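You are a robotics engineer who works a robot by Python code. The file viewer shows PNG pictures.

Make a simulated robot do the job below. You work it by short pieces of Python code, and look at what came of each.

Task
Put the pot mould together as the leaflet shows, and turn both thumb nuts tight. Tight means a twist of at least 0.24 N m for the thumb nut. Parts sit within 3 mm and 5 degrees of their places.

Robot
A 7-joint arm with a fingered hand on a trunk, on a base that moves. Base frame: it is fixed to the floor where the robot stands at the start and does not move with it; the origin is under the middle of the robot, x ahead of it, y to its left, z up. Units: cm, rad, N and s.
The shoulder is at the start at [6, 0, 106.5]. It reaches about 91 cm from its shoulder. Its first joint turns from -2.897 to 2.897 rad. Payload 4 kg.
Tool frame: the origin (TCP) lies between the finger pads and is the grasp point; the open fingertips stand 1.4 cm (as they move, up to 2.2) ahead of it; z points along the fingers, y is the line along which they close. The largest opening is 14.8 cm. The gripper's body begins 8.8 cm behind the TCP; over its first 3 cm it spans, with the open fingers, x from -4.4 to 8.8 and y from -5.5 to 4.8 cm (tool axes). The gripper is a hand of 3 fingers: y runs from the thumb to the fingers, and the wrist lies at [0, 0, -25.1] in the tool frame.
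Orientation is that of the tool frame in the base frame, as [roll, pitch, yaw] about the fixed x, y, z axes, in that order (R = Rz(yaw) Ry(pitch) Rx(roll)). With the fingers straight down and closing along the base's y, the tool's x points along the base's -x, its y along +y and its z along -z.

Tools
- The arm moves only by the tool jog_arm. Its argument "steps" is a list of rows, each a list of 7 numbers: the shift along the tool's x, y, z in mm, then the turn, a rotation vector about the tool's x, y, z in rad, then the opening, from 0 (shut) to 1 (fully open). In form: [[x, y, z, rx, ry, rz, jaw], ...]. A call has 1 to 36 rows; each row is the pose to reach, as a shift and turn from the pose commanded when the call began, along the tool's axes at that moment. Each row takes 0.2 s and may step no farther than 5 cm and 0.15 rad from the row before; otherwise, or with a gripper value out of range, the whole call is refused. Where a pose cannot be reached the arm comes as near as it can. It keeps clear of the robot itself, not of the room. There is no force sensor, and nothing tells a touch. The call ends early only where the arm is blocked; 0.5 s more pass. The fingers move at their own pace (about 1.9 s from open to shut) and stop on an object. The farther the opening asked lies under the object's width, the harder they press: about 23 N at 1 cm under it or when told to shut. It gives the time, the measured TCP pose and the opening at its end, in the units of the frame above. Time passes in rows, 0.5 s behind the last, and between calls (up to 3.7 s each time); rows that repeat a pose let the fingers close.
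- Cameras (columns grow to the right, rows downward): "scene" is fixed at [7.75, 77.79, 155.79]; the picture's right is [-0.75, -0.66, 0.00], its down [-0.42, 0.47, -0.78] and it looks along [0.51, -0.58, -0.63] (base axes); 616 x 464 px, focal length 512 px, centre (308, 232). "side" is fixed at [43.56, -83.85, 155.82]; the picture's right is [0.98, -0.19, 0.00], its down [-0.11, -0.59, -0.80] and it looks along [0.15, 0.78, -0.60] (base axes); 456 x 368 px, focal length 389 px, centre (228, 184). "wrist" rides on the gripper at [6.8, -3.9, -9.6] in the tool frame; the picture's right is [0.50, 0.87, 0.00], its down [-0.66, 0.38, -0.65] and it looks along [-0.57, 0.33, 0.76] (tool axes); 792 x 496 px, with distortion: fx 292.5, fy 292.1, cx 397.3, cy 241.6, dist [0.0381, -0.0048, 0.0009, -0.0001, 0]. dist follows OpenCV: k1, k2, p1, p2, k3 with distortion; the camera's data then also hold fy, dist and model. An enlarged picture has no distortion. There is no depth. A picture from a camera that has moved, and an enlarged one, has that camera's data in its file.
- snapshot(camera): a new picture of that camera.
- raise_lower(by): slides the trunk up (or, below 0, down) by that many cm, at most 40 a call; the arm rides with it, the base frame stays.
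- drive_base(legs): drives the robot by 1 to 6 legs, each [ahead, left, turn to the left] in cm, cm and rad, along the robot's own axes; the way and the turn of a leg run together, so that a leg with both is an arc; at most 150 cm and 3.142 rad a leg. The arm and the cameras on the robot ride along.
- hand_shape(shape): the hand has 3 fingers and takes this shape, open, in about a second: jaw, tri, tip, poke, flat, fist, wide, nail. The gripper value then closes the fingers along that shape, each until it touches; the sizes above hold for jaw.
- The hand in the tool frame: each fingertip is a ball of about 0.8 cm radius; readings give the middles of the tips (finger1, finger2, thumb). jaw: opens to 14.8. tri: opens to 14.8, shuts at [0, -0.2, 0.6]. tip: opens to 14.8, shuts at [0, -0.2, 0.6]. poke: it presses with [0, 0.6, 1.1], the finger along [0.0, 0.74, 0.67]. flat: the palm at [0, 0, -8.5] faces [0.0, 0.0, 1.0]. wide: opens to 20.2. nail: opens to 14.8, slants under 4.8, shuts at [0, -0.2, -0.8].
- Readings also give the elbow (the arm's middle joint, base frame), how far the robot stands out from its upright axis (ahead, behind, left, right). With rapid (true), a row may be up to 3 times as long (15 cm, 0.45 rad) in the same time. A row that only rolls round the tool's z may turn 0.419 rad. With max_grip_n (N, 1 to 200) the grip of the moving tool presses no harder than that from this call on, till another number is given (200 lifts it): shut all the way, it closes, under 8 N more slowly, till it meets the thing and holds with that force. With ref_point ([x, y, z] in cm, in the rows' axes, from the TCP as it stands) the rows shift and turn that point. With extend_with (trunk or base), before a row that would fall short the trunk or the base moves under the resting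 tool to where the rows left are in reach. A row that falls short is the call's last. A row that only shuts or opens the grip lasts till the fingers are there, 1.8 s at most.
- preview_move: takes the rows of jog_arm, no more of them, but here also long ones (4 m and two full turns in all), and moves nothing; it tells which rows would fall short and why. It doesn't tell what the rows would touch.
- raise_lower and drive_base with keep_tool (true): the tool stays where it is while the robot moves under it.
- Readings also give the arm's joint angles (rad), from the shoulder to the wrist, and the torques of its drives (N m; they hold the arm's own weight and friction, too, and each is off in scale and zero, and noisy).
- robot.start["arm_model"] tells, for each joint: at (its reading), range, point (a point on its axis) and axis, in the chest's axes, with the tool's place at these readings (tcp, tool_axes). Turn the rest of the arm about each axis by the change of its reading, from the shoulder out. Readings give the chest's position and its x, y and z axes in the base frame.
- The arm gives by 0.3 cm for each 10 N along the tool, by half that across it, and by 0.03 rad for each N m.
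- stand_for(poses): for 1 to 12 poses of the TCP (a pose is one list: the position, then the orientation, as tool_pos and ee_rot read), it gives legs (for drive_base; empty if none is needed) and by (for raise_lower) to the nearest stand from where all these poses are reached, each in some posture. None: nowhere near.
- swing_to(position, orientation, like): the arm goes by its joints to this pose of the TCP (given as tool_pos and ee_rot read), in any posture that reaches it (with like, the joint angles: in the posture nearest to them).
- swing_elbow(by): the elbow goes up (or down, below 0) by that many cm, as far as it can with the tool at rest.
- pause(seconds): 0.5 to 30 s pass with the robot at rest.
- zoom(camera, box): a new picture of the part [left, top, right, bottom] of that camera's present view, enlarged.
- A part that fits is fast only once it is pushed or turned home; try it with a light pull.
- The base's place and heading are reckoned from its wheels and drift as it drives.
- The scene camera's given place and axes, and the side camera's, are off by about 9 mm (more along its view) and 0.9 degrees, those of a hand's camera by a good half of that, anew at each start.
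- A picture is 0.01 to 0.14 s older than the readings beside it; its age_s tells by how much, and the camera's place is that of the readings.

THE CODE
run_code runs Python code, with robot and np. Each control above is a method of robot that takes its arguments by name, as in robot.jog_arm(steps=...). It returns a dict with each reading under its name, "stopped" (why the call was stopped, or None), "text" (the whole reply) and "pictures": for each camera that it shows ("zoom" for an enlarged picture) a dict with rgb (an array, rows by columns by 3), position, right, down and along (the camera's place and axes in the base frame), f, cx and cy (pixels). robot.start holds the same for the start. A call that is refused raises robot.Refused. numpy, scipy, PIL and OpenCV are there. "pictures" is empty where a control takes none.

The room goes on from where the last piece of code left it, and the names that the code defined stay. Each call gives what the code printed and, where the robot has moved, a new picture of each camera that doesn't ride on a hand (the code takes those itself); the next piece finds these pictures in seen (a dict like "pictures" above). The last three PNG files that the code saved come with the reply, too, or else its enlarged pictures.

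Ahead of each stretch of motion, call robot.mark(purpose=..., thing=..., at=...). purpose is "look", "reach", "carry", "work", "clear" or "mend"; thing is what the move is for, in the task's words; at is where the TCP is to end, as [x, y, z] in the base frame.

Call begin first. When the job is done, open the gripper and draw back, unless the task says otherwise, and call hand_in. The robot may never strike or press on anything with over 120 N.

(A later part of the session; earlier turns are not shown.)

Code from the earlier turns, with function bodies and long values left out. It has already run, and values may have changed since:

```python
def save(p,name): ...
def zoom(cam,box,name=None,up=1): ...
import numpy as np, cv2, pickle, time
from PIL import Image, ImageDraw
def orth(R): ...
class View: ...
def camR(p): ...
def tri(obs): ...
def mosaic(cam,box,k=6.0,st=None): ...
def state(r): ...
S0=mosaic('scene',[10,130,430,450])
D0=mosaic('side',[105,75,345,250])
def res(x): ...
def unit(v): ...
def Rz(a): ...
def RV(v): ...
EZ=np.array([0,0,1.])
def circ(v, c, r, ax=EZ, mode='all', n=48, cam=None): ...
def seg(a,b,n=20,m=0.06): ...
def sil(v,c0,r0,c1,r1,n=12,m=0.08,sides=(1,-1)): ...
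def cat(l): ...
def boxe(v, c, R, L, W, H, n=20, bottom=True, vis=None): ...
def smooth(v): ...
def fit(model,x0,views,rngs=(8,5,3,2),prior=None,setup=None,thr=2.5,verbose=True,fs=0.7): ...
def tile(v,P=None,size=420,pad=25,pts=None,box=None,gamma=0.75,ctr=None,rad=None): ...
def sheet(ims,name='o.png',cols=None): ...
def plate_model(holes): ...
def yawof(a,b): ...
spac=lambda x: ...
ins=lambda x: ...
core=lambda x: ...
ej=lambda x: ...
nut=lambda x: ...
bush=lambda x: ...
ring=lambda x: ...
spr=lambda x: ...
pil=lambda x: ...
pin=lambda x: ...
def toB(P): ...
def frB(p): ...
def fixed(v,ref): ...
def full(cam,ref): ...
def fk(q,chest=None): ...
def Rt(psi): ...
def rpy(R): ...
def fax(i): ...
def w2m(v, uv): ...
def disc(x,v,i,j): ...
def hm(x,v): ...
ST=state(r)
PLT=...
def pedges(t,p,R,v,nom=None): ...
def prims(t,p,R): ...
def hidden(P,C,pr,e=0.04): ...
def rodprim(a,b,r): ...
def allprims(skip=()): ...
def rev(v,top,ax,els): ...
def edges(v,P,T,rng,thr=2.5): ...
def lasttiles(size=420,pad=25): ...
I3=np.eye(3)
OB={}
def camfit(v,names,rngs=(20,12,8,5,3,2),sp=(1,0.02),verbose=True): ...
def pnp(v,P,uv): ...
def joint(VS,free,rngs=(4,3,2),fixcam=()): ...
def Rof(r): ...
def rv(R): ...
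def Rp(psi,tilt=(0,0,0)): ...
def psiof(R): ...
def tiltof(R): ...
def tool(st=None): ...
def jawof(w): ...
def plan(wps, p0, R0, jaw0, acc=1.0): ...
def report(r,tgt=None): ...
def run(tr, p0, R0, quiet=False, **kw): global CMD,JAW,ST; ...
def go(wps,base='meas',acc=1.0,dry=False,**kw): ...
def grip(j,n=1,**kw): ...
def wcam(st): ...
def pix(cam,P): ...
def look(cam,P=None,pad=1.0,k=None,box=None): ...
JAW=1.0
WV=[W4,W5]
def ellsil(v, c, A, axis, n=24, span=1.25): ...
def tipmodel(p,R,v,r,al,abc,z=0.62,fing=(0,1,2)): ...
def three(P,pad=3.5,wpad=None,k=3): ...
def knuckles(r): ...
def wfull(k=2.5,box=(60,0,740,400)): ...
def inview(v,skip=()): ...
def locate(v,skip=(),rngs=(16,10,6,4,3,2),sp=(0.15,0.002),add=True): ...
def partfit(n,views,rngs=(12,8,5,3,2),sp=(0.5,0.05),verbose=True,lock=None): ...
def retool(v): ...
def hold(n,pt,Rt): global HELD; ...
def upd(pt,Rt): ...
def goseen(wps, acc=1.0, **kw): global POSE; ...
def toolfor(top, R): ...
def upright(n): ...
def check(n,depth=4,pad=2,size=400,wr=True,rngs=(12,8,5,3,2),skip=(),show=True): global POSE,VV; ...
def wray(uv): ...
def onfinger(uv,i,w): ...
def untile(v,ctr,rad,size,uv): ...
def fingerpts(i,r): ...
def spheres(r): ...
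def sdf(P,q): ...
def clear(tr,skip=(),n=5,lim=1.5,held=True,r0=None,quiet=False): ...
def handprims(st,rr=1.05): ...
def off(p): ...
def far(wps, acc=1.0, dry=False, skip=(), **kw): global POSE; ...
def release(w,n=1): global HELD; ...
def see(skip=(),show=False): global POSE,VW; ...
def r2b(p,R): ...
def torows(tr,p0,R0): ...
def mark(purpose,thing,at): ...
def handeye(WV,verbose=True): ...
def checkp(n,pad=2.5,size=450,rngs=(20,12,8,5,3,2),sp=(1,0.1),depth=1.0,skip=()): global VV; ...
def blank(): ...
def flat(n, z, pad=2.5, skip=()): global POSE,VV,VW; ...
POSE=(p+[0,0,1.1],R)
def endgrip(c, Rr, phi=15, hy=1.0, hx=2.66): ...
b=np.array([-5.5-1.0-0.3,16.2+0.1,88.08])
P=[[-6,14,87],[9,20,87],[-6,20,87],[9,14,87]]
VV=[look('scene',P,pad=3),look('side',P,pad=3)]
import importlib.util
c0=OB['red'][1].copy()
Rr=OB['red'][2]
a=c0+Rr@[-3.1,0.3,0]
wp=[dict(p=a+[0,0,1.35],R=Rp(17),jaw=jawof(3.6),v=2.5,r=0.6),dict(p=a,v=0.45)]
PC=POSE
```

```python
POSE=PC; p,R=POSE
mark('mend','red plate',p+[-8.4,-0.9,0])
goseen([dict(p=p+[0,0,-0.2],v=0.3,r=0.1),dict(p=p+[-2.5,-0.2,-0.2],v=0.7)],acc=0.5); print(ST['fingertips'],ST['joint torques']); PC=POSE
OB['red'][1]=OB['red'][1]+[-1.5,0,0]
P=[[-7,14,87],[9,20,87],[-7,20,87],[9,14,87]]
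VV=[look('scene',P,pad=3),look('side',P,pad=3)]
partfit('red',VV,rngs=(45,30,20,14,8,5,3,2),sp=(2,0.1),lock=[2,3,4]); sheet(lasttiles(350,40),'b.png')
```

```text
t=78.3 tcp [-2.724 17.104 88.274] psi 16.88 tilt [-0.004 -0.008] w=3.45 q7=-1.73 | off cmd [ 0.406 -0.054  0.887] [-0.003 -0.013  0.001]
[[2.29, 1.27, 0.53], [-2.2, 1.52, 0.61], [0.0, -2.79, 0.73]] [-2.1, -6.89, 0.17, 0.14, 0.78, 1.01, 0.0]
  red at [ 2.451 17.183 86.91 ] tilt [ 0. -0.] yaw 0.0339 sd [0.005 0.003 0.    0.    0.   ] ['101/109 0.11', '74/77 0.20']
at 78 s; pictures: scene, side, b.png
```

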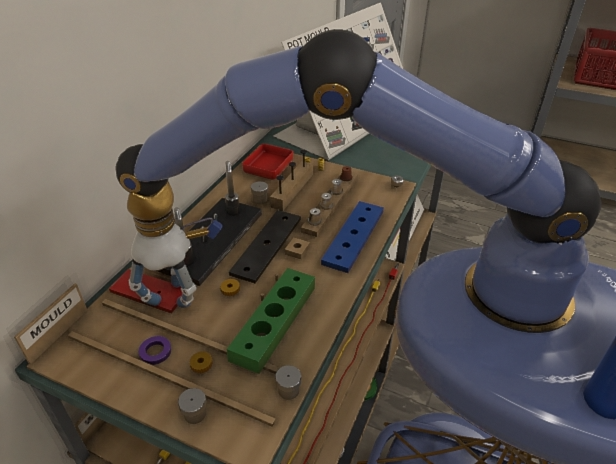

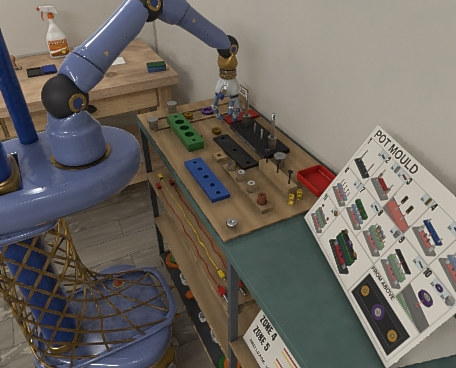

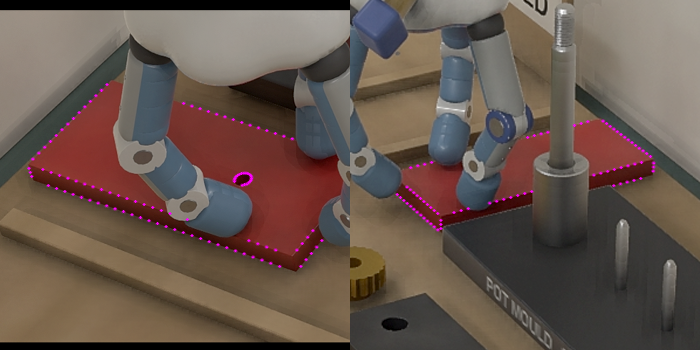

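```python
POSE=PC; p,R=POSE
c0=OB['red'][1].copy(); Rr=OB['red'][2].copy(); yaw=np.degrees(np.arctan2(Rr[1,0],Rr[0,0]))
g=c0+Rr@[0,1.25,0]; g[2]=87.33
mark('mend','red plate',g)
wp=[dict(p=[p[0],p[1],89.3],v=1,r=0.8),dict(p=g+[0,0,2.3],R=Rp(yaw),jaw=jawof(8.7),v=1.6,r=0.5),dict(p=g+[0,0,1.5],v=0.6)]
clear(plan(wp,*POSE,JAW),skip=['red'])
goseen(wp); print(ST['fingertips'])
flat('red',86.91)
```

```text
clear (9 rows): ['base 0.54 f2.0@8', 'board 0.90 f0.0@0', 'rail1 1.07 f1.0@8', 'spB 1.23 k2@0', 'PL 1.23 k2@2']
t=80.3 tcp [ 2.417 18.381 88.668] psi 1.64 tilt [-0.004  0.009] w=8.67 q7=-1.45 | off cmd [ 0.027 -0.005  0.035] [-0.003  0.003 -0.002]
[[4.33, 2.6, 0.65], [-4.36, 2.47, 0.63], [-0.02, -5.05, 0.61]]
  red at [ 2.45  17.195 86.926] tilt [ 0.004 -0.002] yaw 0.0351 sd [0.005 0.004 0.005 0.002 0.001] ['132/137 0.26', '119/124 0.26']
  seen tcp [ 2.357 18.415 88.717] psi 1.65 tilt [-0.005  0.006] | minus reading [-0.06   0.035  0.05 ] [-0.001 -0.002  0.   ] minus cmd [-0.033  0.03   0.084] inl 181/211 0.34 sd 0.009
  tips at [[-2.05, 20.89, 88.08], [6.64, 21.01, 88.05], [2.52, 13.37, 88.13]]
at 80 s; pictures: scene, side, b.png
```

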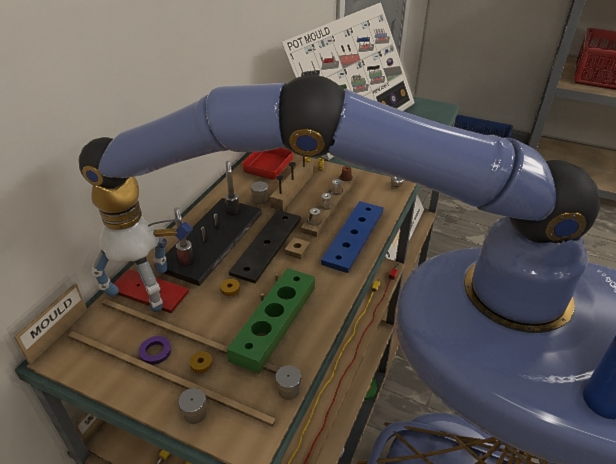

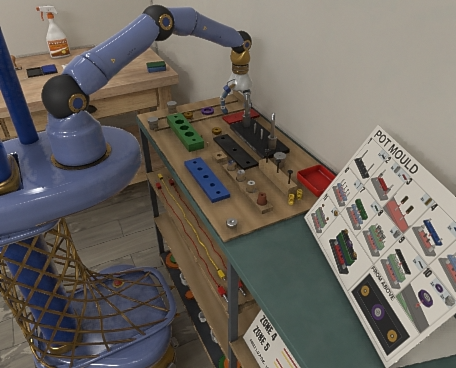

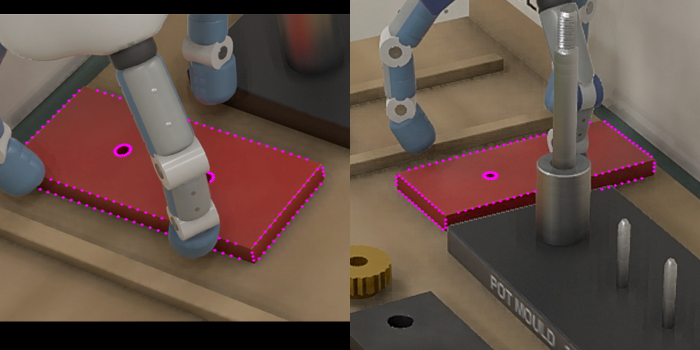

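```python
c0=OB['red'][1].copy(); Rr=OB['red'][2].copy(); yaw=np.degrees(np.arctan2(Rr[1,0],Rr[0,0]))
g=c0+Rr@[0,1.27,0]; g[2]=87.28
goseen([dict(p=g+[0,0,0.7],R=Rp(yaw),v=0.6,r=0.3),dict(p=g,v=0.5)])
grip(0.0,max_grip_n=10)
hold('red',*POSE)
e,Re=toolfor([-7.9,16.85,86.91],I3)
mark('mend','red plate',e)
wp=[dict(p=POSE[0]+[-7.5,0,0],v=1.6,r=2,R=Re),dict(p=e,v=1.4)]
clear(plan(wp,*POSE,JAW))
goseen(wp,acc=0.6); print(ST['fingertips'],ST['joint torques']); HELD=None
P=[[-15,14,87],[0,20,87],[-15,20,87],[0,14,87]]
VV=[look('scene',P,pad=3),look('side',P,pad=3)]
partfit('red',VV,rngs=(30,20,14,8,5,3,2),sp=(1,0.1)); sheet(lasttiles(400,40),'b.png')
```

```text
t=81.3 tcp [ 2.461 18.472 87.355] psi 2.21 tilt [0.002 0.002] w=8.67 q7=-1.46 | off cmd [0.022 0.033 0.159] [-0.002  0.003  0.002]
t=82.5 tcp [ 2.437 18.5   87.365] psi 2.21 tilt [0.002 0.   ] w=7.55 q7=-1.46 | off cmd [-0.002  0.061  0.169] [-0.002  0.001  0.002]
   tips [[3.48, 2.12, 0.58], [-3.8, 2.2, 0.43], [-0.06, -4.9, 0.61]]
  in hand [-0.   -1.27  0.37] tilt [0. 0.]
  clear (10 rows): ['board -0.04 f0.0@0', 'base 0.24 f2.0@5', 'rail1 0.49 f1.0@0', 'nA 1.02 f2.0@9', 'spB 1.06 k2@2']
t=84.9 tcp [-7.758 18.083 87.385] psi 0.26 tilt [ 0.004 -0.001] w=6.78 q7=-1.46 | off cmd [0.108 0.004 0.196] [ 0.    -0.     0.003]
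[[2.68, 1.7, 0.5], [-2.84, 1.69, 0.52], [-0.06, -4.9, 0.61]] [0.58, -13.25, -2.97, -4.06, 0.01, 0.12, -0.09]
  red at [-7.664 16.52  86.904] tilt [0. 0.] yaw -0.0180 sd [0.005 0.004 0.005 0.002 0.001] ['103/103 0.27', '122/123 0.22']
at 85 s; pictures: scene, side, b.png
```

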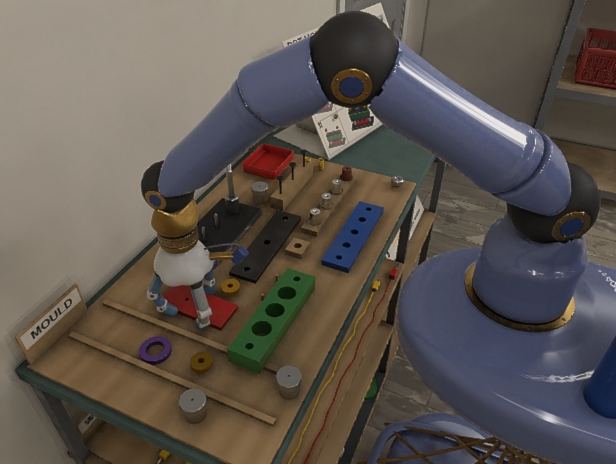

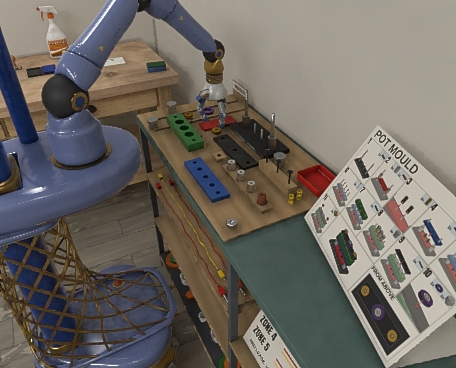

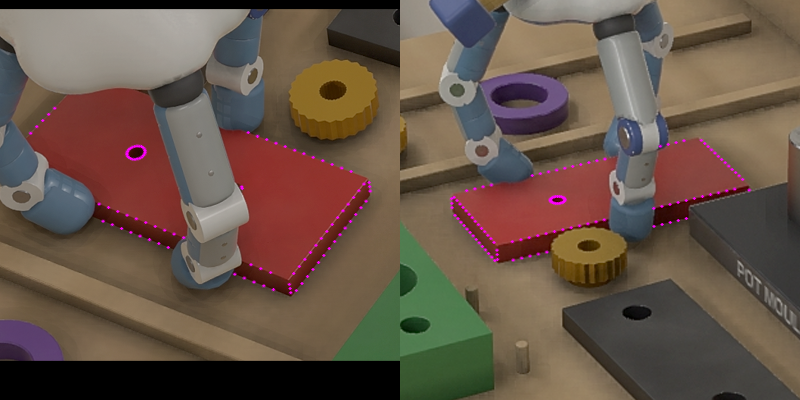

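```python
OB['red'][1][2]=86.91; OB['red'][2]=Rz(np.arctan2(OB['red'][2][1,0],OB['red'][2][0,0]))
def eg():
    c0,Rr=OB['red'][1:]; yaw=np.degrees(np.arctan2(Rr[1,0],Rr[0,0])); g=c0+Rr@[-2.40,-1.2,0]; g[2]=87.36; return g,Rp(yaw+42)
g,Rg=eg(); W_=9.2
clear([(g,Rg,jawof(W_))],n=8)
C,Rr_,N=spheres(5.4); tips=np.array([g+Rg@(fax(i)[0]*5.4+EZ*0.62) for i in range(3)]); print((tips-OB['red'][1])@OB['red'][2])
mark('reach','red plate',g)
grip(jawof(W_),max_grip_n=200)
p=POSE[0]
wp=[dict(p=p+[0,0,2.2],v=1,r=0.6),dict(p=g+[0,0,2.2],R=Rg,v=1.6,r=0.3),dict(p=g+[0,0,1.5],v=0.6)]
clear(plan(wp,*POSE,JAW))
goseen(wp); print(ST['fingertips'])
flat('red',86.91)
```

```text
clear (1 rows): ['board 0.06 f0.0@0', 'red 0.12 f0.0@0', 'base 0.48 f2.0@0', 'rail1 0.78 f1.0@0']
[[-7.682 -2.323 -0.17 ]
 [-0.731  3.936 -0.17 ]
 [ 1.213 -5.213 -0.17 ]]
t=86.3 tcp [-7.817 18.058 87.385] psi 0.15 tilt [ 0.004 -0.001] w=9.37 q7=-1.46 | off cmd [ 0.049 -0.021  0.197] [ 0.    -0.     0.001]
   tips [[4.71, 2.72, 0.58], [-4.58, 2.68, 0.64], [0.03, -5.67, 0.55]]
  clear (11 rows): ['red 0.23 f2.0@0', 'board 0.65 f0.0@0', 'rail1 0.71 f0.0@0', 'base 0.83 f2.0@10', 'nA 0.86 f2.0@0']
t=88.8 tcp [-10.066  15.448  88.955] psi 41.00 tilt [ 0.004 -0.001] w=9.29 q7=-2.09 | off cmd [-0.017  0.134  0.197] [ 0.001 -0.    -0.001]
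[[4.71, 2.72, 0.58], [-4.72, 2.76, 0.59], [0.0, -5.39, 0.58]]
  red at [-7.669 16.497 86.913] tilt [0.    0.001] yaw -0.0194 sd [0.004 0.003 0.004 0.001 0.001] ['152/154 0.19', '132/134 0.22']
  seen tcp [-10.048  15.377  88.918] psi 40.96 tilt [ 0.001 -0.002] | minus reading [ 0.018 -0.071 -0.038] [-0.003 -0.001 -0.001] minus cmd [0.001 0.063 0.16 ] inl 362/464 0.34 sd 0.007
  tips at [[-15.39, 14.34, 88.32], [-8.29, 20.56, 88.34], [-6.51, 11.31, 88.34]]
at 89 s; pictures: scene, side, b.png
```

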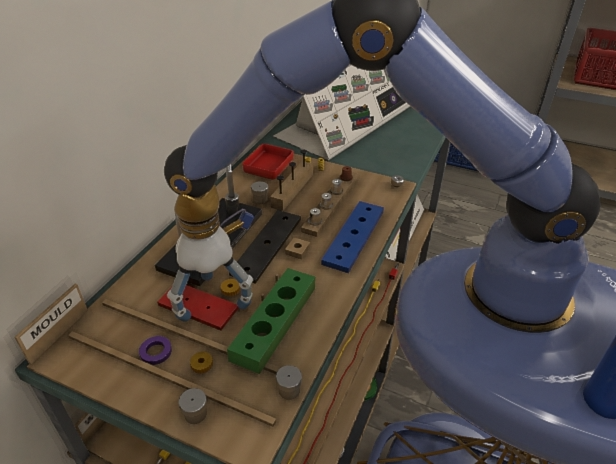

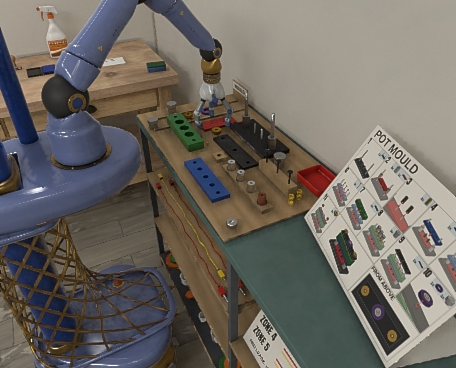

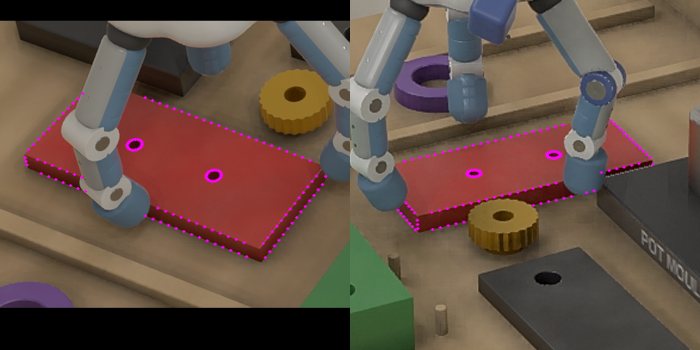

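```python
g,Rg=eg(); g[2]=87.33
goseen([dict(p=g+[0,0,0.7],R=Rg,v=0.6,r=0.3),dict(p=g,v=0.5)])
grip(0.0,max_grip_n=10)
print(ST['joint torques'])
flat('red',86.91)
print((np.array([POSE[0]+POSE[1]@t for t in np.array(ST['fingertips'])])-OB['red'][1])@OB['red'][2])
```

```text
t=90.8 tcp [-10.117  15.315  87.34 ] psi 40.88 tilt [0.005 0.001] w=9.27 q7=-2.10 | off cmd [-0.022  0.031  0.169] [ 0.003 -0.001 -0.002]
t=92.1 tcp [-10.129  15.308  87.309] psi 40.88 tilt [0.005 0.003] w=7.16 q7=-2.10 | off cmd [-0.035  0.024  0.139] [ 0.003  0.002 -0.002]
   tips [[4.31, 2.48, 0.61], [-4.28, 2.49, 0.59], [-0.04, -3.9, 0.61]]
[-0.24, -11.26, -2.29, -4.22, -0.13, -0.26, -0.02]
  red at [-7.673 16.493 86.907] tilt [-0.     0.001] yaw -0.0187 sd [0.005 0.004 0.005 0.002 0.001] ['135/135 0.17', '92/95 0.18']
  seen tcp [-10.096  15.33   87.293] psi 40.91 tilt [0.003 0.001] | minus reading [ 0.033  0.022 -0.016] [-0.001 -0.003  0.001] minus cmd [-0.002  0.046  0.123] inl 314/396 0.38 sd 0.006
  tips at [[-14.98, 14.38, 86.68], [-8.49, 20.02, 86.72], [-7.51, 12.41, 86.67]]
[[-7.265 -2.247 -0.226]
 [-0.886  3.507 -0.192]
 [ 0.236 -4.079 -0.238]]
at 92 s; pictures: scene, side, b.png
```

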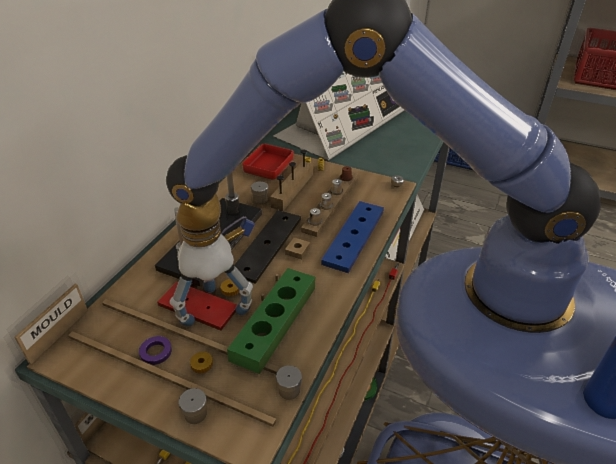

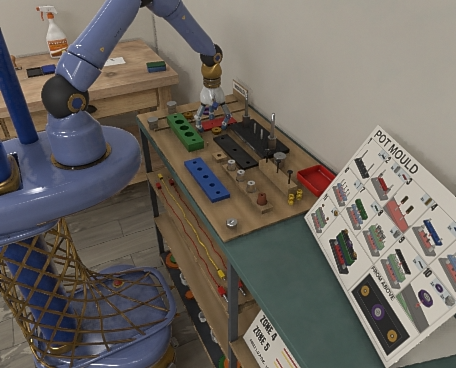

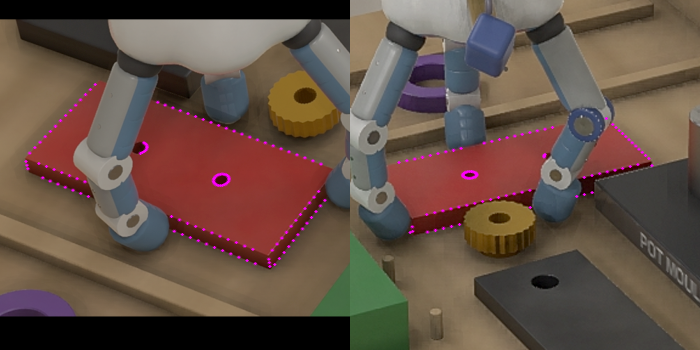

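```python
p,R=POSE; q=p+[0,0,0.08]
run([(q,R,0.0)]*3,p,R); POSE=(q,R); print(ST['fingertips'],ST['joint torques'])
flat('red',86.91)
print((np.array([POSE[0]+POSE[1]@t for t in np.array(ST['fingertips'])])-OB['red'][1])@OB['red'][2])
```

```text
t=93.2 tcp [-10.096  15.277  87.299] psi 40.88 tilt [0.005 0.001] w=5.96 q7=-2.09 | off cmd [-0.001 -0.006  0.049] [ 0.003 -0.001 -0.002]
[[3.91, 2.19, 0.42], [-4.2, 2.43, 0.63], [-0.01, -2.74, 0.48]] [0.11, -12.46, -1.18, -3.85, 0.17, -0.01, -0.09]
  red at [-7.387 16.65  86.906] tilt [-0.001  0.001] yaw 0.0596 sd [0.005 0.004 0.005 0.002 0.001] ['119/121 0.20', '93/96 0.12']
  seen tcp [-10.058  15.304  87.287] psi 40.87 tilt [ 0.003 -0.003] | minus reading [ 0.038  0.027 -0.013] [-0.002 -0.004 -0.   ] minus cmd [0.037 0.02  0.036] inl 299/381 0.37 sd 0.006
  tips at [[-14.45, 14.4, 86.85], [-8.47, 19.89, 86.67], [-8.26, 13.24, 86.81]]
[[-7.18  -1.824 -0.059]
 [-0.888  3.3   -0.236]
 [-1.07  -3.353 -0.104]]
at 93 s; pictures: scene, side, b.png
```

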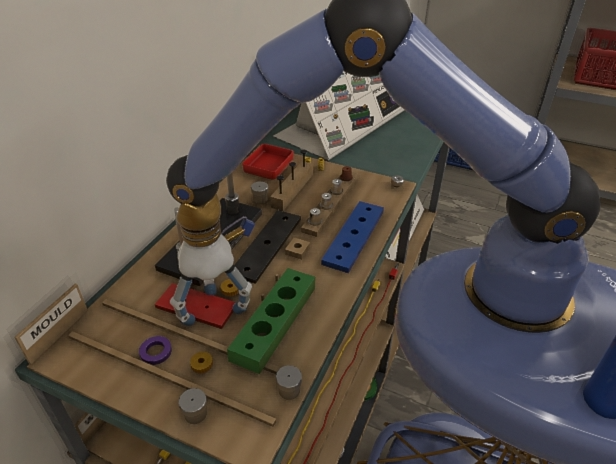

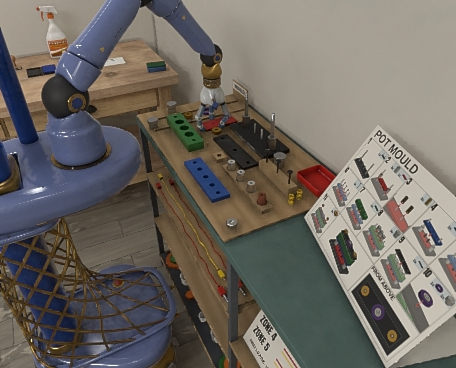

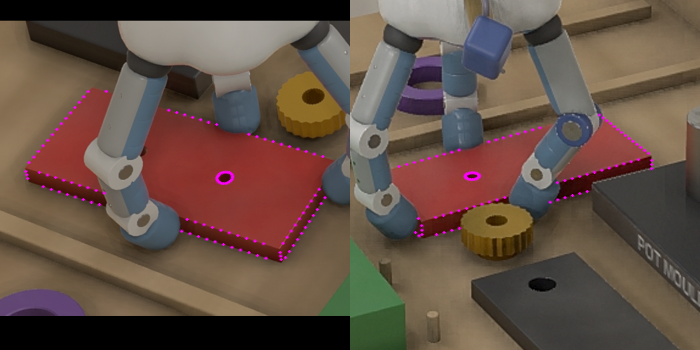

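```python
mark('carry','red plate',[-1.2,2.7,92.2])
hold('red',*POSE); p,R=POSE
goseen([dict(p=p+[0,0,1.5],v=0.5)],acc=0.5); print(ST['fingertips'],ST['joint torques'])
checkp('red',rngs=(30,20,12,8,5,3,2))
def tipsin(n): print('  tips in part',((np.array([POSE[0]+POSE[1]@t for t in np.array(ST['fingertips'])])-OB[n][1])@OB[n][2]).round(2).tolist())
tipsin('red')
```

```text
in hand [-2.899 -0.729  0.388] tilt [-0.004  0.   ]
t=94.7 tcp [-10.092  15.392  88.854] psi 40.94 tilt [0.003 0.002] w=6.00 q7=-2.09 | off cmd [-0.004  0.107  0.104] [ 0.001  0.001 -0.001]
[[3.77, 2.33, 0.38], [-4.13, 2.47, 0.64], [0.07, -2.7, 0.5]] [-0.5, -13.06, -1.86, -5.03, 0.05, 0.01, -0.01]
  seen tcp [-10.129  15.369  88.807] psi 40.95 tilt [ 0.001 -0.   ] | minus reading [-0.037 -0.023 -0.048] [-0.002 -0.002  0.   ] minus cmd [-0.041  0.084  0.056] inl 274/357 0.41 sd 0.007
  red at [-7.404 16.742 88.354] tilt [-0.004  0.009] yaw 0.0489 sd [0.004 0.002 0.003 0.001 0.001] ['118/121 0.34', '106/107 0.21', '57/77 0.40']
  in hand [-2.958 -0.75   0.455] tilt [-0.011 -0.002]
  tips in part [[-7.19, -1.73, -0.0], [-1.06, 3.26, -0.18], [-1.18, -3.4, -0.07]]
at 95 s; pictures: scene, side, b.png
```

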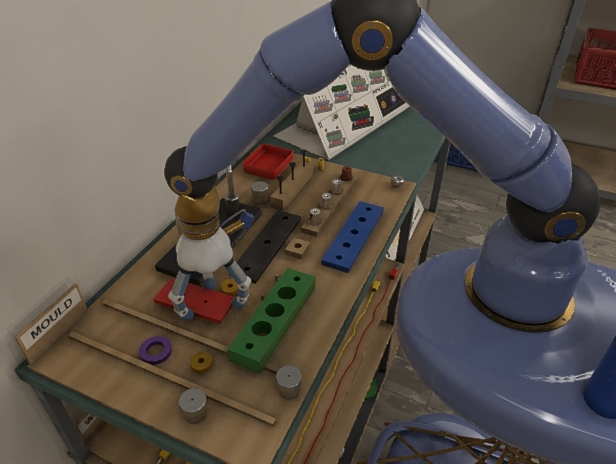

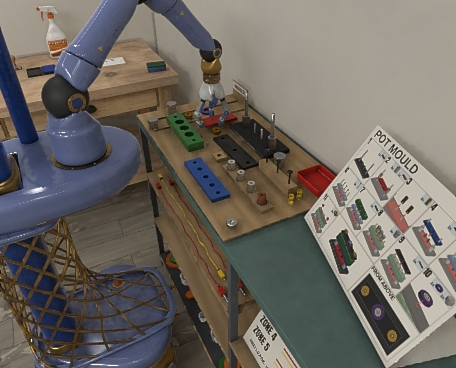

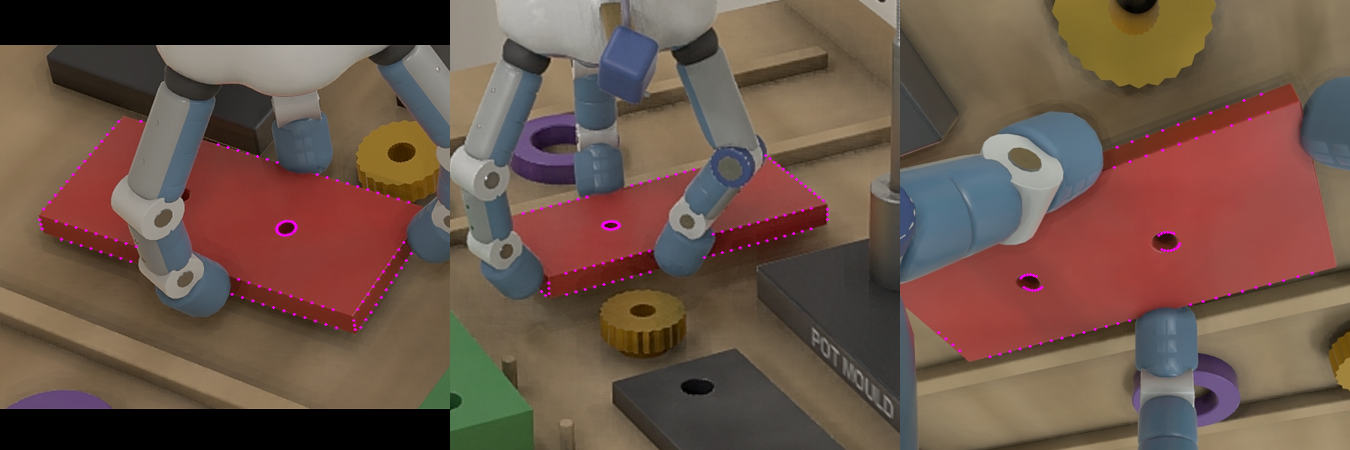

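```python
CAL=handeye([v for v in WV],False)
for v in WV[1:]: retool(v)
POSE=retool(VW); hold('red',*POSE)
def via(top,yaw,**k):
    p,R=toolfor(top,Rz(np.radians(yaw))); return dict(p=p,R=R,**k)
wp=[via([-8.6,15.5,92.2],0,v=2,r=2.5),via([-10.3,7,93.2],-52,v=2.4,r=4),via([-7.5,0,93.2],-90,v=2.4,r=3),via([-0.25,0,93.1],-90,v=2)]
tr=far(wp,acc=0.5,dry=True)
print(robot.preview_move(steps=torows(tr,*POSE)[:36])['text'])
blank()
```

```text
in hand [-2.956 -0.762  0.468] tilt [-0.011 -0.001]
  clear (22 rows): ['PL 0.55 k0@21', 'spB 0.82 held@19', 'spA 0.82 held@19', 'pL 1.14 held@21', 'pR 1.14 held@21']
every row is in reach
fingertips at the last pose, as now bent (base frame): [[71.5, 34.5, 93.1], [78.0, 29.9, 93.1], [71.6, 28.3, 93.1]]
at 95 s; pictures: scene, side, b.png
```

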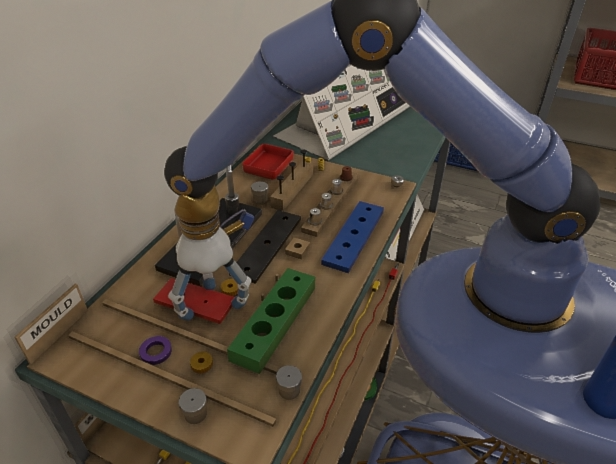

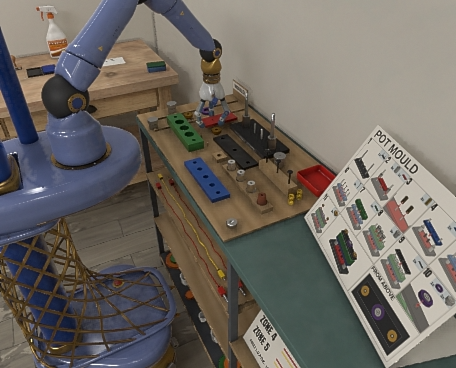

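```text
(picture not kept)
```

```python
far(wp,acc=0.5); print(ST['fingertips'])
checkp('red',rngs=(20,12,8,5,3,2)); tipsin('red')
def holes(n,ss):
    t,p,R=OB[n]; H=PLT[t][2]; print('  hole mouths below',[ (p+R[:,0]*s_-R[:,2]*H).round(3).tolist() for s_ in ss])
holes('red',(-2.275,2.275))
```

```text
clear (22 rows): ['PL 0.55 k0@21', 'spB 0.82 held@19', 'spA 0.82 held@19', 'pL 1.14 held@21', 'pR 1.14 held@21']
t=99.6 tcp [-1.488  2.775 93.463] psi -51.70 tilt [-0.013 -0.014] w=3.89 q7=-0.91 | off cmd [0.038 0.046 0.003] [-0.003 -0.007  0.   ]
[[2.9, 1.6, 0.56], [-2.69, 1.61, 0.62], [0.01, -2.0, 0.62]]
  seen tcp [-1.446  2.734 93.413] psi -51.57 tilt [-0.013 -0.012] | minus reading [ 0.042 -0.041 -0.05 ] [0.    0.002 0.002] minus cmd [ 0.08   0.005 -0.047] inl 175/220 0.41 sd 0.017
  red at [-0.04  -0.289 92.687] tilt [0.055 0.071] yaw -1.5039 sd [0.012 0.01  0.012 0.003 0.003] ['11/21 0.98', '16/38 1.33', '29/37 0.10']
  in hand [-3.228 -0.778  0.783] tilt [-0.105  0.023]
  tips in part [[-6.39, -1.5, -0.37], [-1.81, 1.65, 0.16], [-1.98, -2.84, -0.21]]
  hole mouths below [[-0.262, 2.031, 91.847], [0.042, -2.501, 91.575]]
at 101 s; pictures: scene, side, b.png
```

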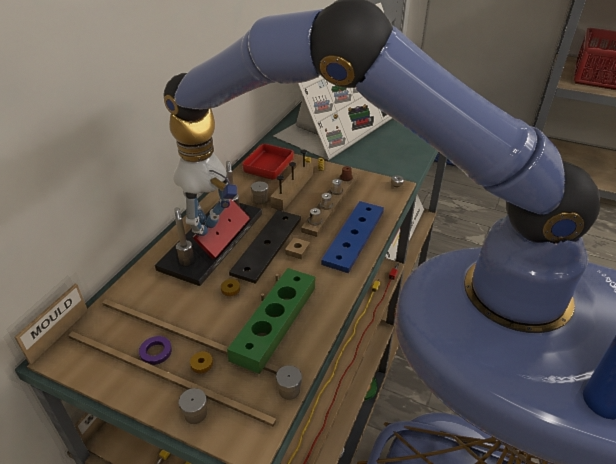

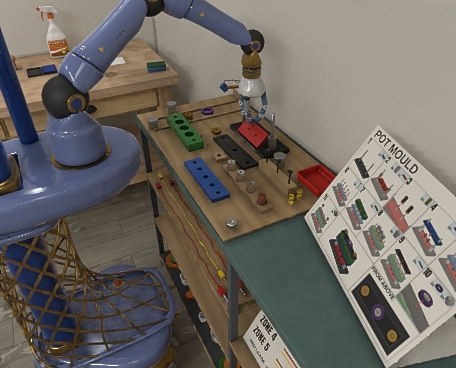

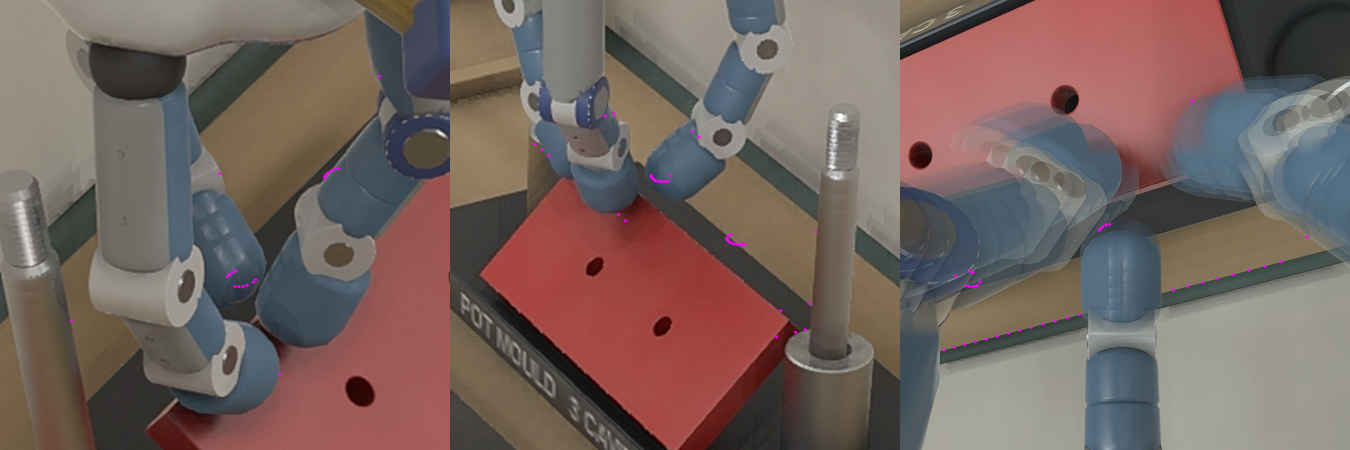

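```python
HELD=None
r=robot.pause(seconds=0.5); ST=state(r); print(ST['fingertips'],ST['grip_width'])
P=[[-5,-8,87.5],[2,8,87.5],[2,-8,93],[-5,8,87.5],[1,8,93]]
VV=[look('scene',P,pad=2),look('side',P,pad=2)]
VW=wfull(); POSE=locate(VW,skip=['red'],add=False)
ctr=np.array([-1.5,0,90])
sheet([tile(v,ctr=ctr,rad=10,size=600) for v in VV],'b.png'); Image.fromarray(VW.img).resize((850,int(850*VW.img.shape[0]/VW.img.shape[1]))).save('a.png')
```

```text
[[0.97, 0.6, 0.57], [-1.02, 0.59, 0.71], [-0.07, -0.51, 0.61]] 0.0
  seen tcp [-1.443  2.739 93.429] psi -51.59 tilt [-0.014 -0.013] | minus reading [ 0.046 -0.036 -0.034] [-0.003  0.001  0.001] minus cmd [ 0.084  0.01  -0.032] inl 219/291 0.50 sd 0.016
at 101 s; pictures: scene, side, b.png, a.png
```

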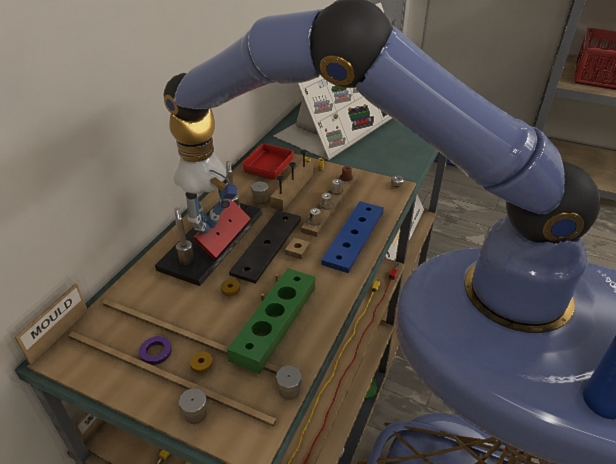

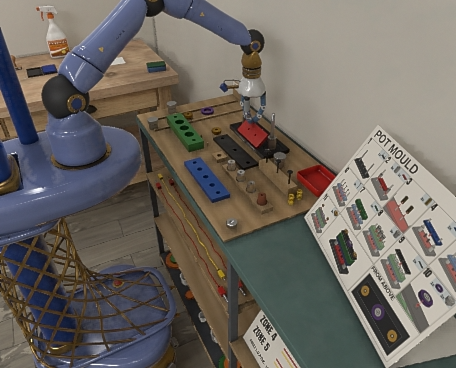

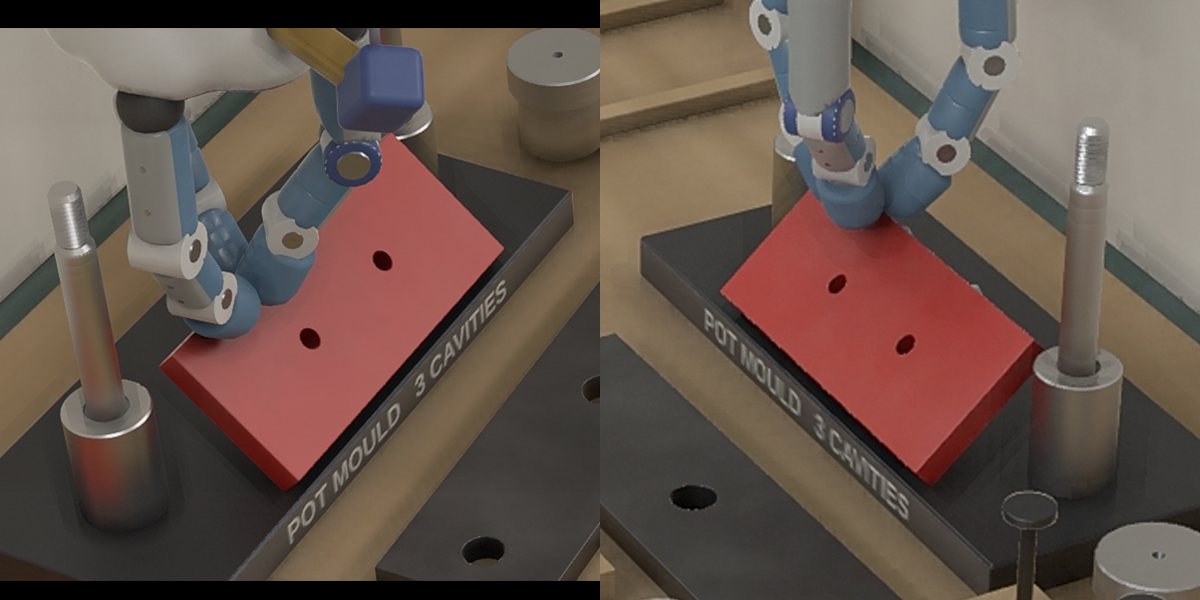

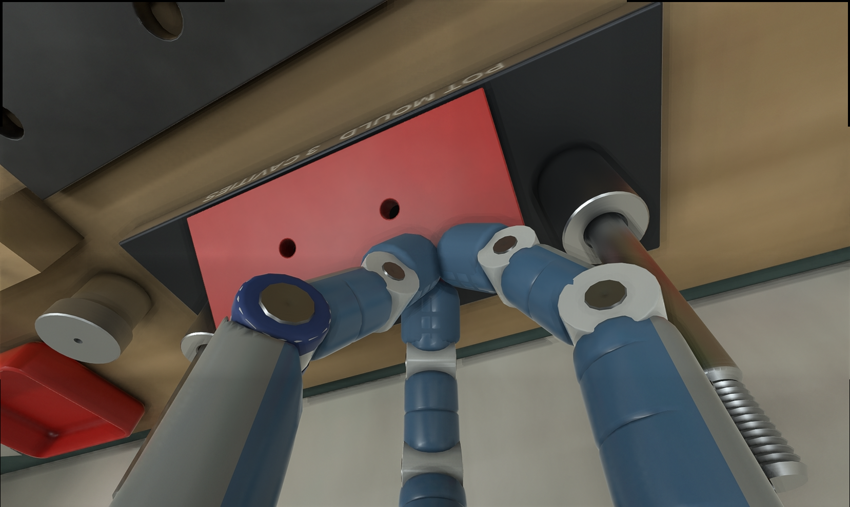

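```python
h1=tri([(VV[0],untile(VV[0],ctr,10,600,(310,338))),(VV[1],untile(VV[1],ctr,10,600,(237,283)))])[0]
h2=tri([(VV[0],untile(VV[0],ctr,10,600,(382,260))),(VV[1],untile(VV[1],ctr,10,600,(306,344)))])[0]
print(h1,h2)
OB['red'][1]=(h1+h2)/2; OB['red'][2]=RV([0,-0.72,0])@Rz(np.arctan2(*(h2-h1)[[1,0]]))
partfit('red',VV+[VW],rngs=(14,8,5,3,2),sp=(1,0.2)); sheet(lasttiles(350,40),'b.png')
t,p,R=OB['red']; print(R)
for sx in(-1,1):
    print([ (p+R@[sx*6.65,sy*2.815,-z]).round(2).tolist() for sy in(-1,1) for z in(0,0.98)])
for n in('PL','PR'): 
    o=[x.copy() for x in OB[n][1:]]; partfit(n,VV,rngs=(4,3,2),lock=[2,3,4]); OB[n][1:]=o
```

```text
[-2.972  1.703 90.164] [-2.94 -2.86 90.15]
  red at [-2.956 -0.572 90.136] tilt [-0.    -0.677] yaw -1.5689 sd [0.003 0.003 0.004 0.001 0.003] ['122/125 0.41', '140/142 0.32', '62/94 0.59']
[[ 0.002  0.736 -0.677]
 [-1.     0.003  0.   ]
 [ 0.002  0.677  0.736]]
[[-5.04, 6.07, 88.22], [-4.38, 6.07, 87.49], [-0.9, 6.09, 92.03], [-0.23, 6.09, 91.3]]
[[-5.02, -7.23, 88.25], [-4.35, -7.23, 87.53], [-0.87, -7.21, 92.06], [-0.21, -7.21, 91.33]]
  PL at [ -0.645   9.254 100.   ] tilt [ 0. -0.]  sd [0.009 0.01  0.    0.    0.   ] ['58/61 0.22', '12/15 0.21']
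  PR at [ -0.049  -8.567 100.   ] tilt [-0. -0.]  sd [0.009 0.013 0.    0.    0.   ] ['3/5 0.12', '63/76 0.24']
at 101 s; pictures: b.png
```

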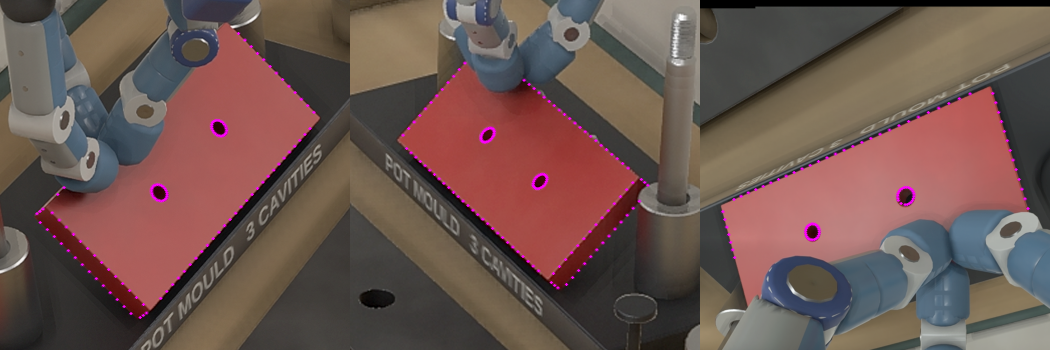

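```python
rr=5.3; Rg=Rp(-30,(0,-0.085,0)); tb=fax(1)[0]*rr+EZ*0.62
print(Rg@tb, Rg@(fax(0)[0]*rr+EZ*.62))
def at(ball): return np.array(ball,float)-Rg@tb
mark('mend','red plate',at([-0.35,-0.2,89.45]))
wp=[dict(p=POSE[0]+[-1.2,-0.8,1.0],v=1.2,r=1,jaw=0.0),dict(p=at([-0.45,-0.2,94.0]),R=Rg,jaw=jawof(2*(rr-0.8)),v=1.0,r=0.4),dict(p=at([-0.45,-0.2,93.2]),v=0.5)]
tr=plan(wp,*POSE,JAW); clear(tr,r0=0.8)
goseen(wp,max_grip_n=200); print(ST['fingertips'])
VW=wfull(); POSE=locate(VW,add=False)
print(np.array([POSE[0]+POSE[1]@t for t in np.array(ST['fingertips'])]))
VV=[look('scene',P,pad=2),look('side',P,pad=2)]
partfit('red',VV,rngs=(8,5,3,2),sp=(1,0.2)); sheet(lasttiles(400,60),'b.png')
```

```text
[ 5.334 -0.    -0.168] [-2.588  4.59  -0.843]
  clear (9 rows): ['red 0.35 f1.0@0', 'PL 1.19 k0@0']
t=103.4 tcp [-5.858 -0.057 93.506] psi -30.15 tilt [ 0.004 -0.079] w=8.99 q7=-1.36 | off cmd [0.017 0.144 0.093] [0.    0.001 0.001]
[[4.59, 2.72, 0.62], [-4.66, 2.59, 0.49], [-0.04, -5.3, 0.59]]
  seen tcp [-5.688 -0.058 93.521] psi -30.32 tilt [ 0.003 -0.079] | minus reading [ 0.17  -0.001  0.015] [-0.001 -0.    -0.003] minus cmd [0.187 0.142 0.108] inl 406/581 0.57 sd 0.007
[[-8.227  4.606 92.713]
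 [-0.335 -0.166 93.453]
 [-8.267 -4.655 92.71 ]]
  red at [-3.009 -0.566 90.134] tilt [ 0.    -0.658] yaw -1.5704 sd [0.004 0.005 0.005 0.001 0.004] ['100/112 0.34', '135/137 0.34']
at 103 s; pictures: scene, side, b.png
```

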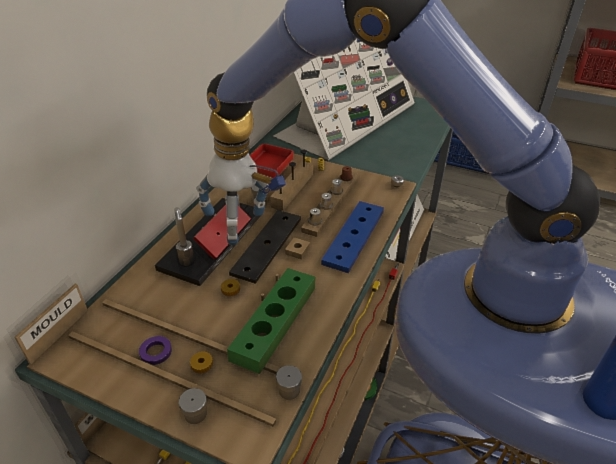

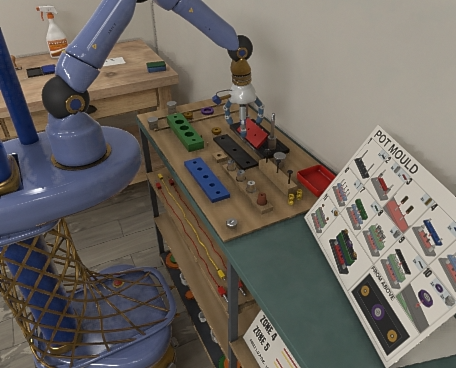

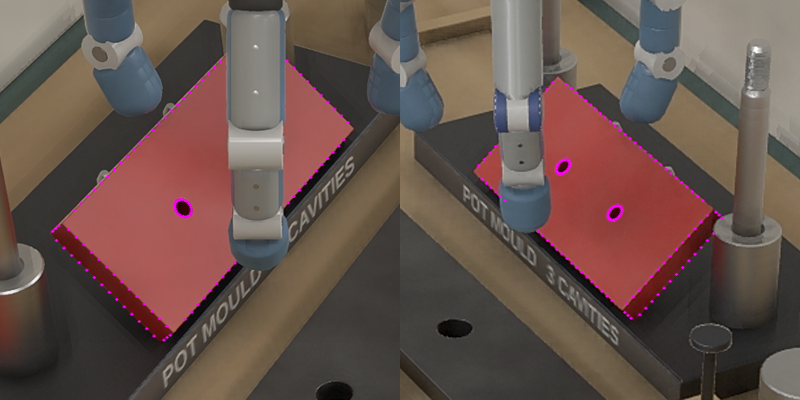

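```python
p,R=POSE
goseen([dict(p=p+[-0.25,0,-2.0],v=0.5)]); print(ST['fingertips'],ST['joint torques']); PC=POSE
VV=[look('scene',P,pad=3),look('side',P,pad=3)]
sheet([tile(v,ctr=np.array([-3,0,89.5]),rad=9,size=450) for v in VV],'b.png')
```

```text
t=105.1 tcp [-6.149 -0.123 91.467] psi -30.15 tilt [ 0.005 -0.078] w=8.99 q7=-1.37 | off cmd [-0.025  0.076  0.054] [0.001 0.001 0.001]
[[4.59, 2.72, 0.62], [-4.66, 2.59, 0.49], [-0.04, -5.3, 0.59]] [-0.68, -11.9, -3.55, -4.32, 0.04, -0.1, -0.01]
at 105 s; pictures: scene, side, b.png
```

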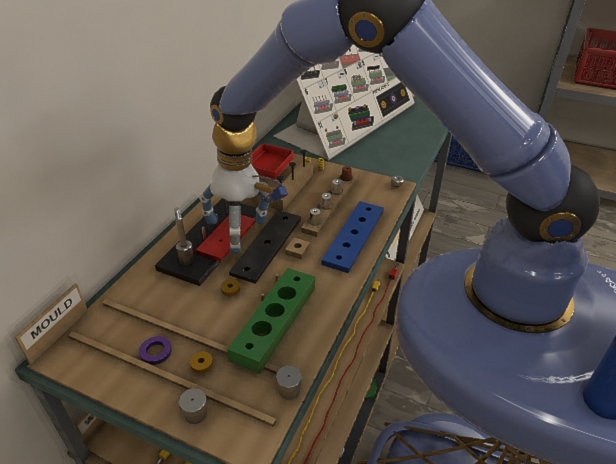

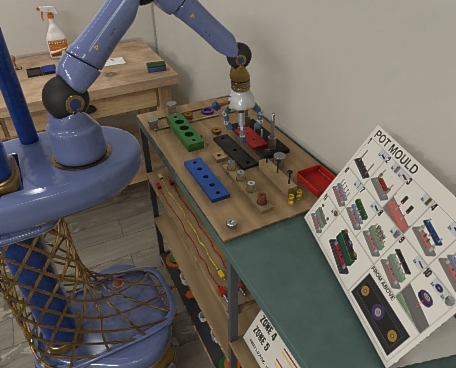

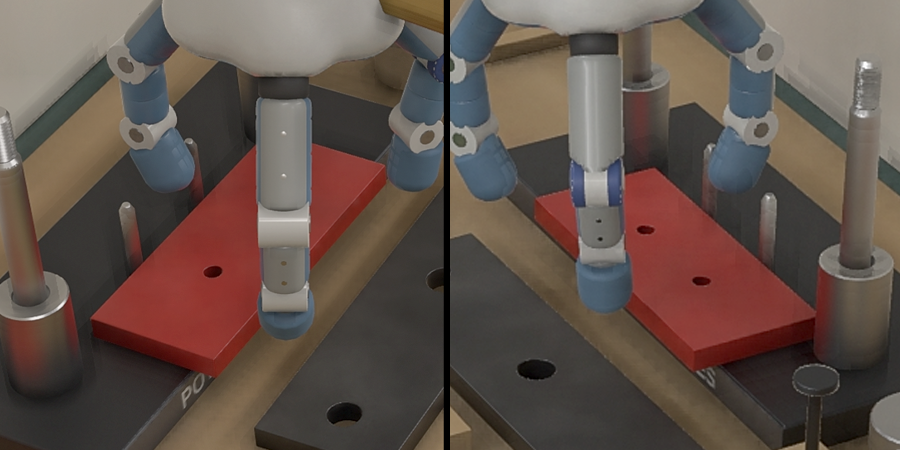

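```python
OB['red'][1]=np.array([-3.4,-0.5,88.5]); OB['red'][2]=Rz(-np.pi/2)
partfit('red',VV,rngs=(30,20,14,8,5,3,2),sp=(1,0.1),lock=[2,3,4])
flat('red',88.51)
o=[x.copy() for x in OB['base'][1:]]; 
for n in('PL','PR','pL','pR'): 
    o=[x.copy() for x in OB[n][1:]]; partfit(n,VV+[VW],rngs=(4,3,2),lock=[2,3,4]); OB[n][1:]=o
```

```text
red at [-3.356 -0.564 88.5  ] tilt [-0. -0.] yaw -1.5739 sd [0.003 0.005 0.    0.    0.   ] ['128/129 0.34', '154/156 0.23']
  red at [-3.376 -0.559 88.523] tilt [-0.001 -0.005] yaw -1.5744 sd [0.004 0.006 0.004 0.001 0.002] ['129/130 0.31', '156/156 0.16']
  seen tcp [-6.036 -0.094 91.463] psi -30.40 tilt [ 0.004 -0.075] | minus reading [ 0.113  0.03  -0.004] [-0.     0.003 -0.004] minus cmd [0.089 0.106 0.05 ] inl 376/575 0.63 sd 0.008
  tips at [[-8.57, 4.57, 90.67], [-0.68, -0.21, 91.37], [-8.63, -4.69, 90.66]]
  PL at [ -0.039   8.577 100.   ] tilt [0. 0.]  sd [0.004 0.004 0.    0.    0.   ] ['62/66 0.36', '4/7 0.99', '17/19 0.14']
  PR at [ -0.051  -8.564 100.   ] tilt [-0. -0.]  sd [0.005 0.005 0.    0.    0.   ] ['0/0 -1.00', '71/75 0.17', '15/15 0.14']
  pL at [-0.073  2.278 91.285] tilt [-0.  0.]  sd [0.005 0.004 0.    0.    0.   ] ['35/38 0.24', '23/29 0.45', '24/28 0.18']
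  pR at [-0.073 -2.26  91.284] tilt [-0. -0.]  sd [0.006 0.003 0.    0.    0.   ] ['25/29 0.19', '32/37 0.19', '34/39 0.08']
at 105 s; pictures: b.png
```

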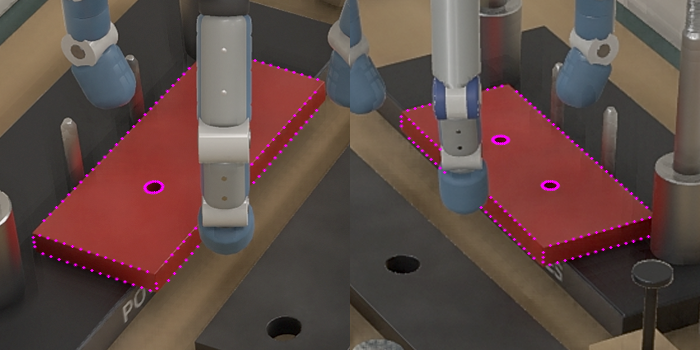

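```python
MOULD=['base','PL','PR','pL','pR']; M0={n:[OB[n][1].copy(),OB[n][2].copy()] for n in MOULD}
def mfit(views,names=MOULD,rngs=(4,3,2)):
    def pose(x,n): return Rz(x[2])@M0[n][0]+[x[0],x[1],0],Rz(x[2])@M0[n][1]
    return fit(lambda x,v:cat([pedges(OB[n][0],*pose(x,n),v,M0[n]) for n in names]),np.zeros(3),views,rngs=rngs,prior=lambda x:x/[1,1,0.1])
PM=[[-5,-12,86],[5,12,87.5],[5,-12,87.5],[-5,12,86],[0,8.6,100],[0,-8.6,100]]
VM=[look('scene',PM,pad=1),look('side',PM,pad=1)]
sv={v:v.occ for v in(S0,D0)}
for v,n in zip((S0,D0),VM): v.occ=n.occ
mfit([S0,D0]); mfit(VM); sheet(lasttiles(500,20),'b.png')
for v in sv: v.occ=sv[v]
for n in('black','nA','iA','c3'):
    o=[x.copy() for x in OB[n][1:]]; print(n,o[0]); partfit(n,[VW],rngs=(4,3,2),lock=[2,3,4]); OB[n][1:]=o
```

```text
fit [-0.003 -0.001  0.   ] sd [0.002 0.004 0.   ]  inl ['173/427 0.19', '177/427 0.26']
  fit [-0.073  0.028  0.001] sd [0.003 0.004 0.   ]  inl ['185/427 0.29', '136/427 0.14']
black [-10.956  -3.376  86.903]
  black at [-10.99   -3.363  86.903] tilt [0. 0.] yaw 1.5956 sd [0.002 0.003 0.    0.    0.   ] ['69/112 0.63']
nA [-10.913  10.784  87.525]
  nA at [-10.924  10.784  87.525] tilt [0. 0.]  sd [0.003 0.003 0.    0.    0.   ] ['63/101 0.84']
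iA [ -2.041 -16.733  89.709]
  iA at [ -1.997 -16.722  89.709] tilt [0. 0.]  sd [0.025 0.051 0.    0.    0.   ] ['2/2 0.00']
c3 [-17.176 -13.151  89.956]
  c3 at [-17.176 -13.151  89.956] tilt [0. 0.]  sd [0.5 0.5 0.  0.  0. ] ['0/0 -1.00']
at 105 s; pictures: b.png
```

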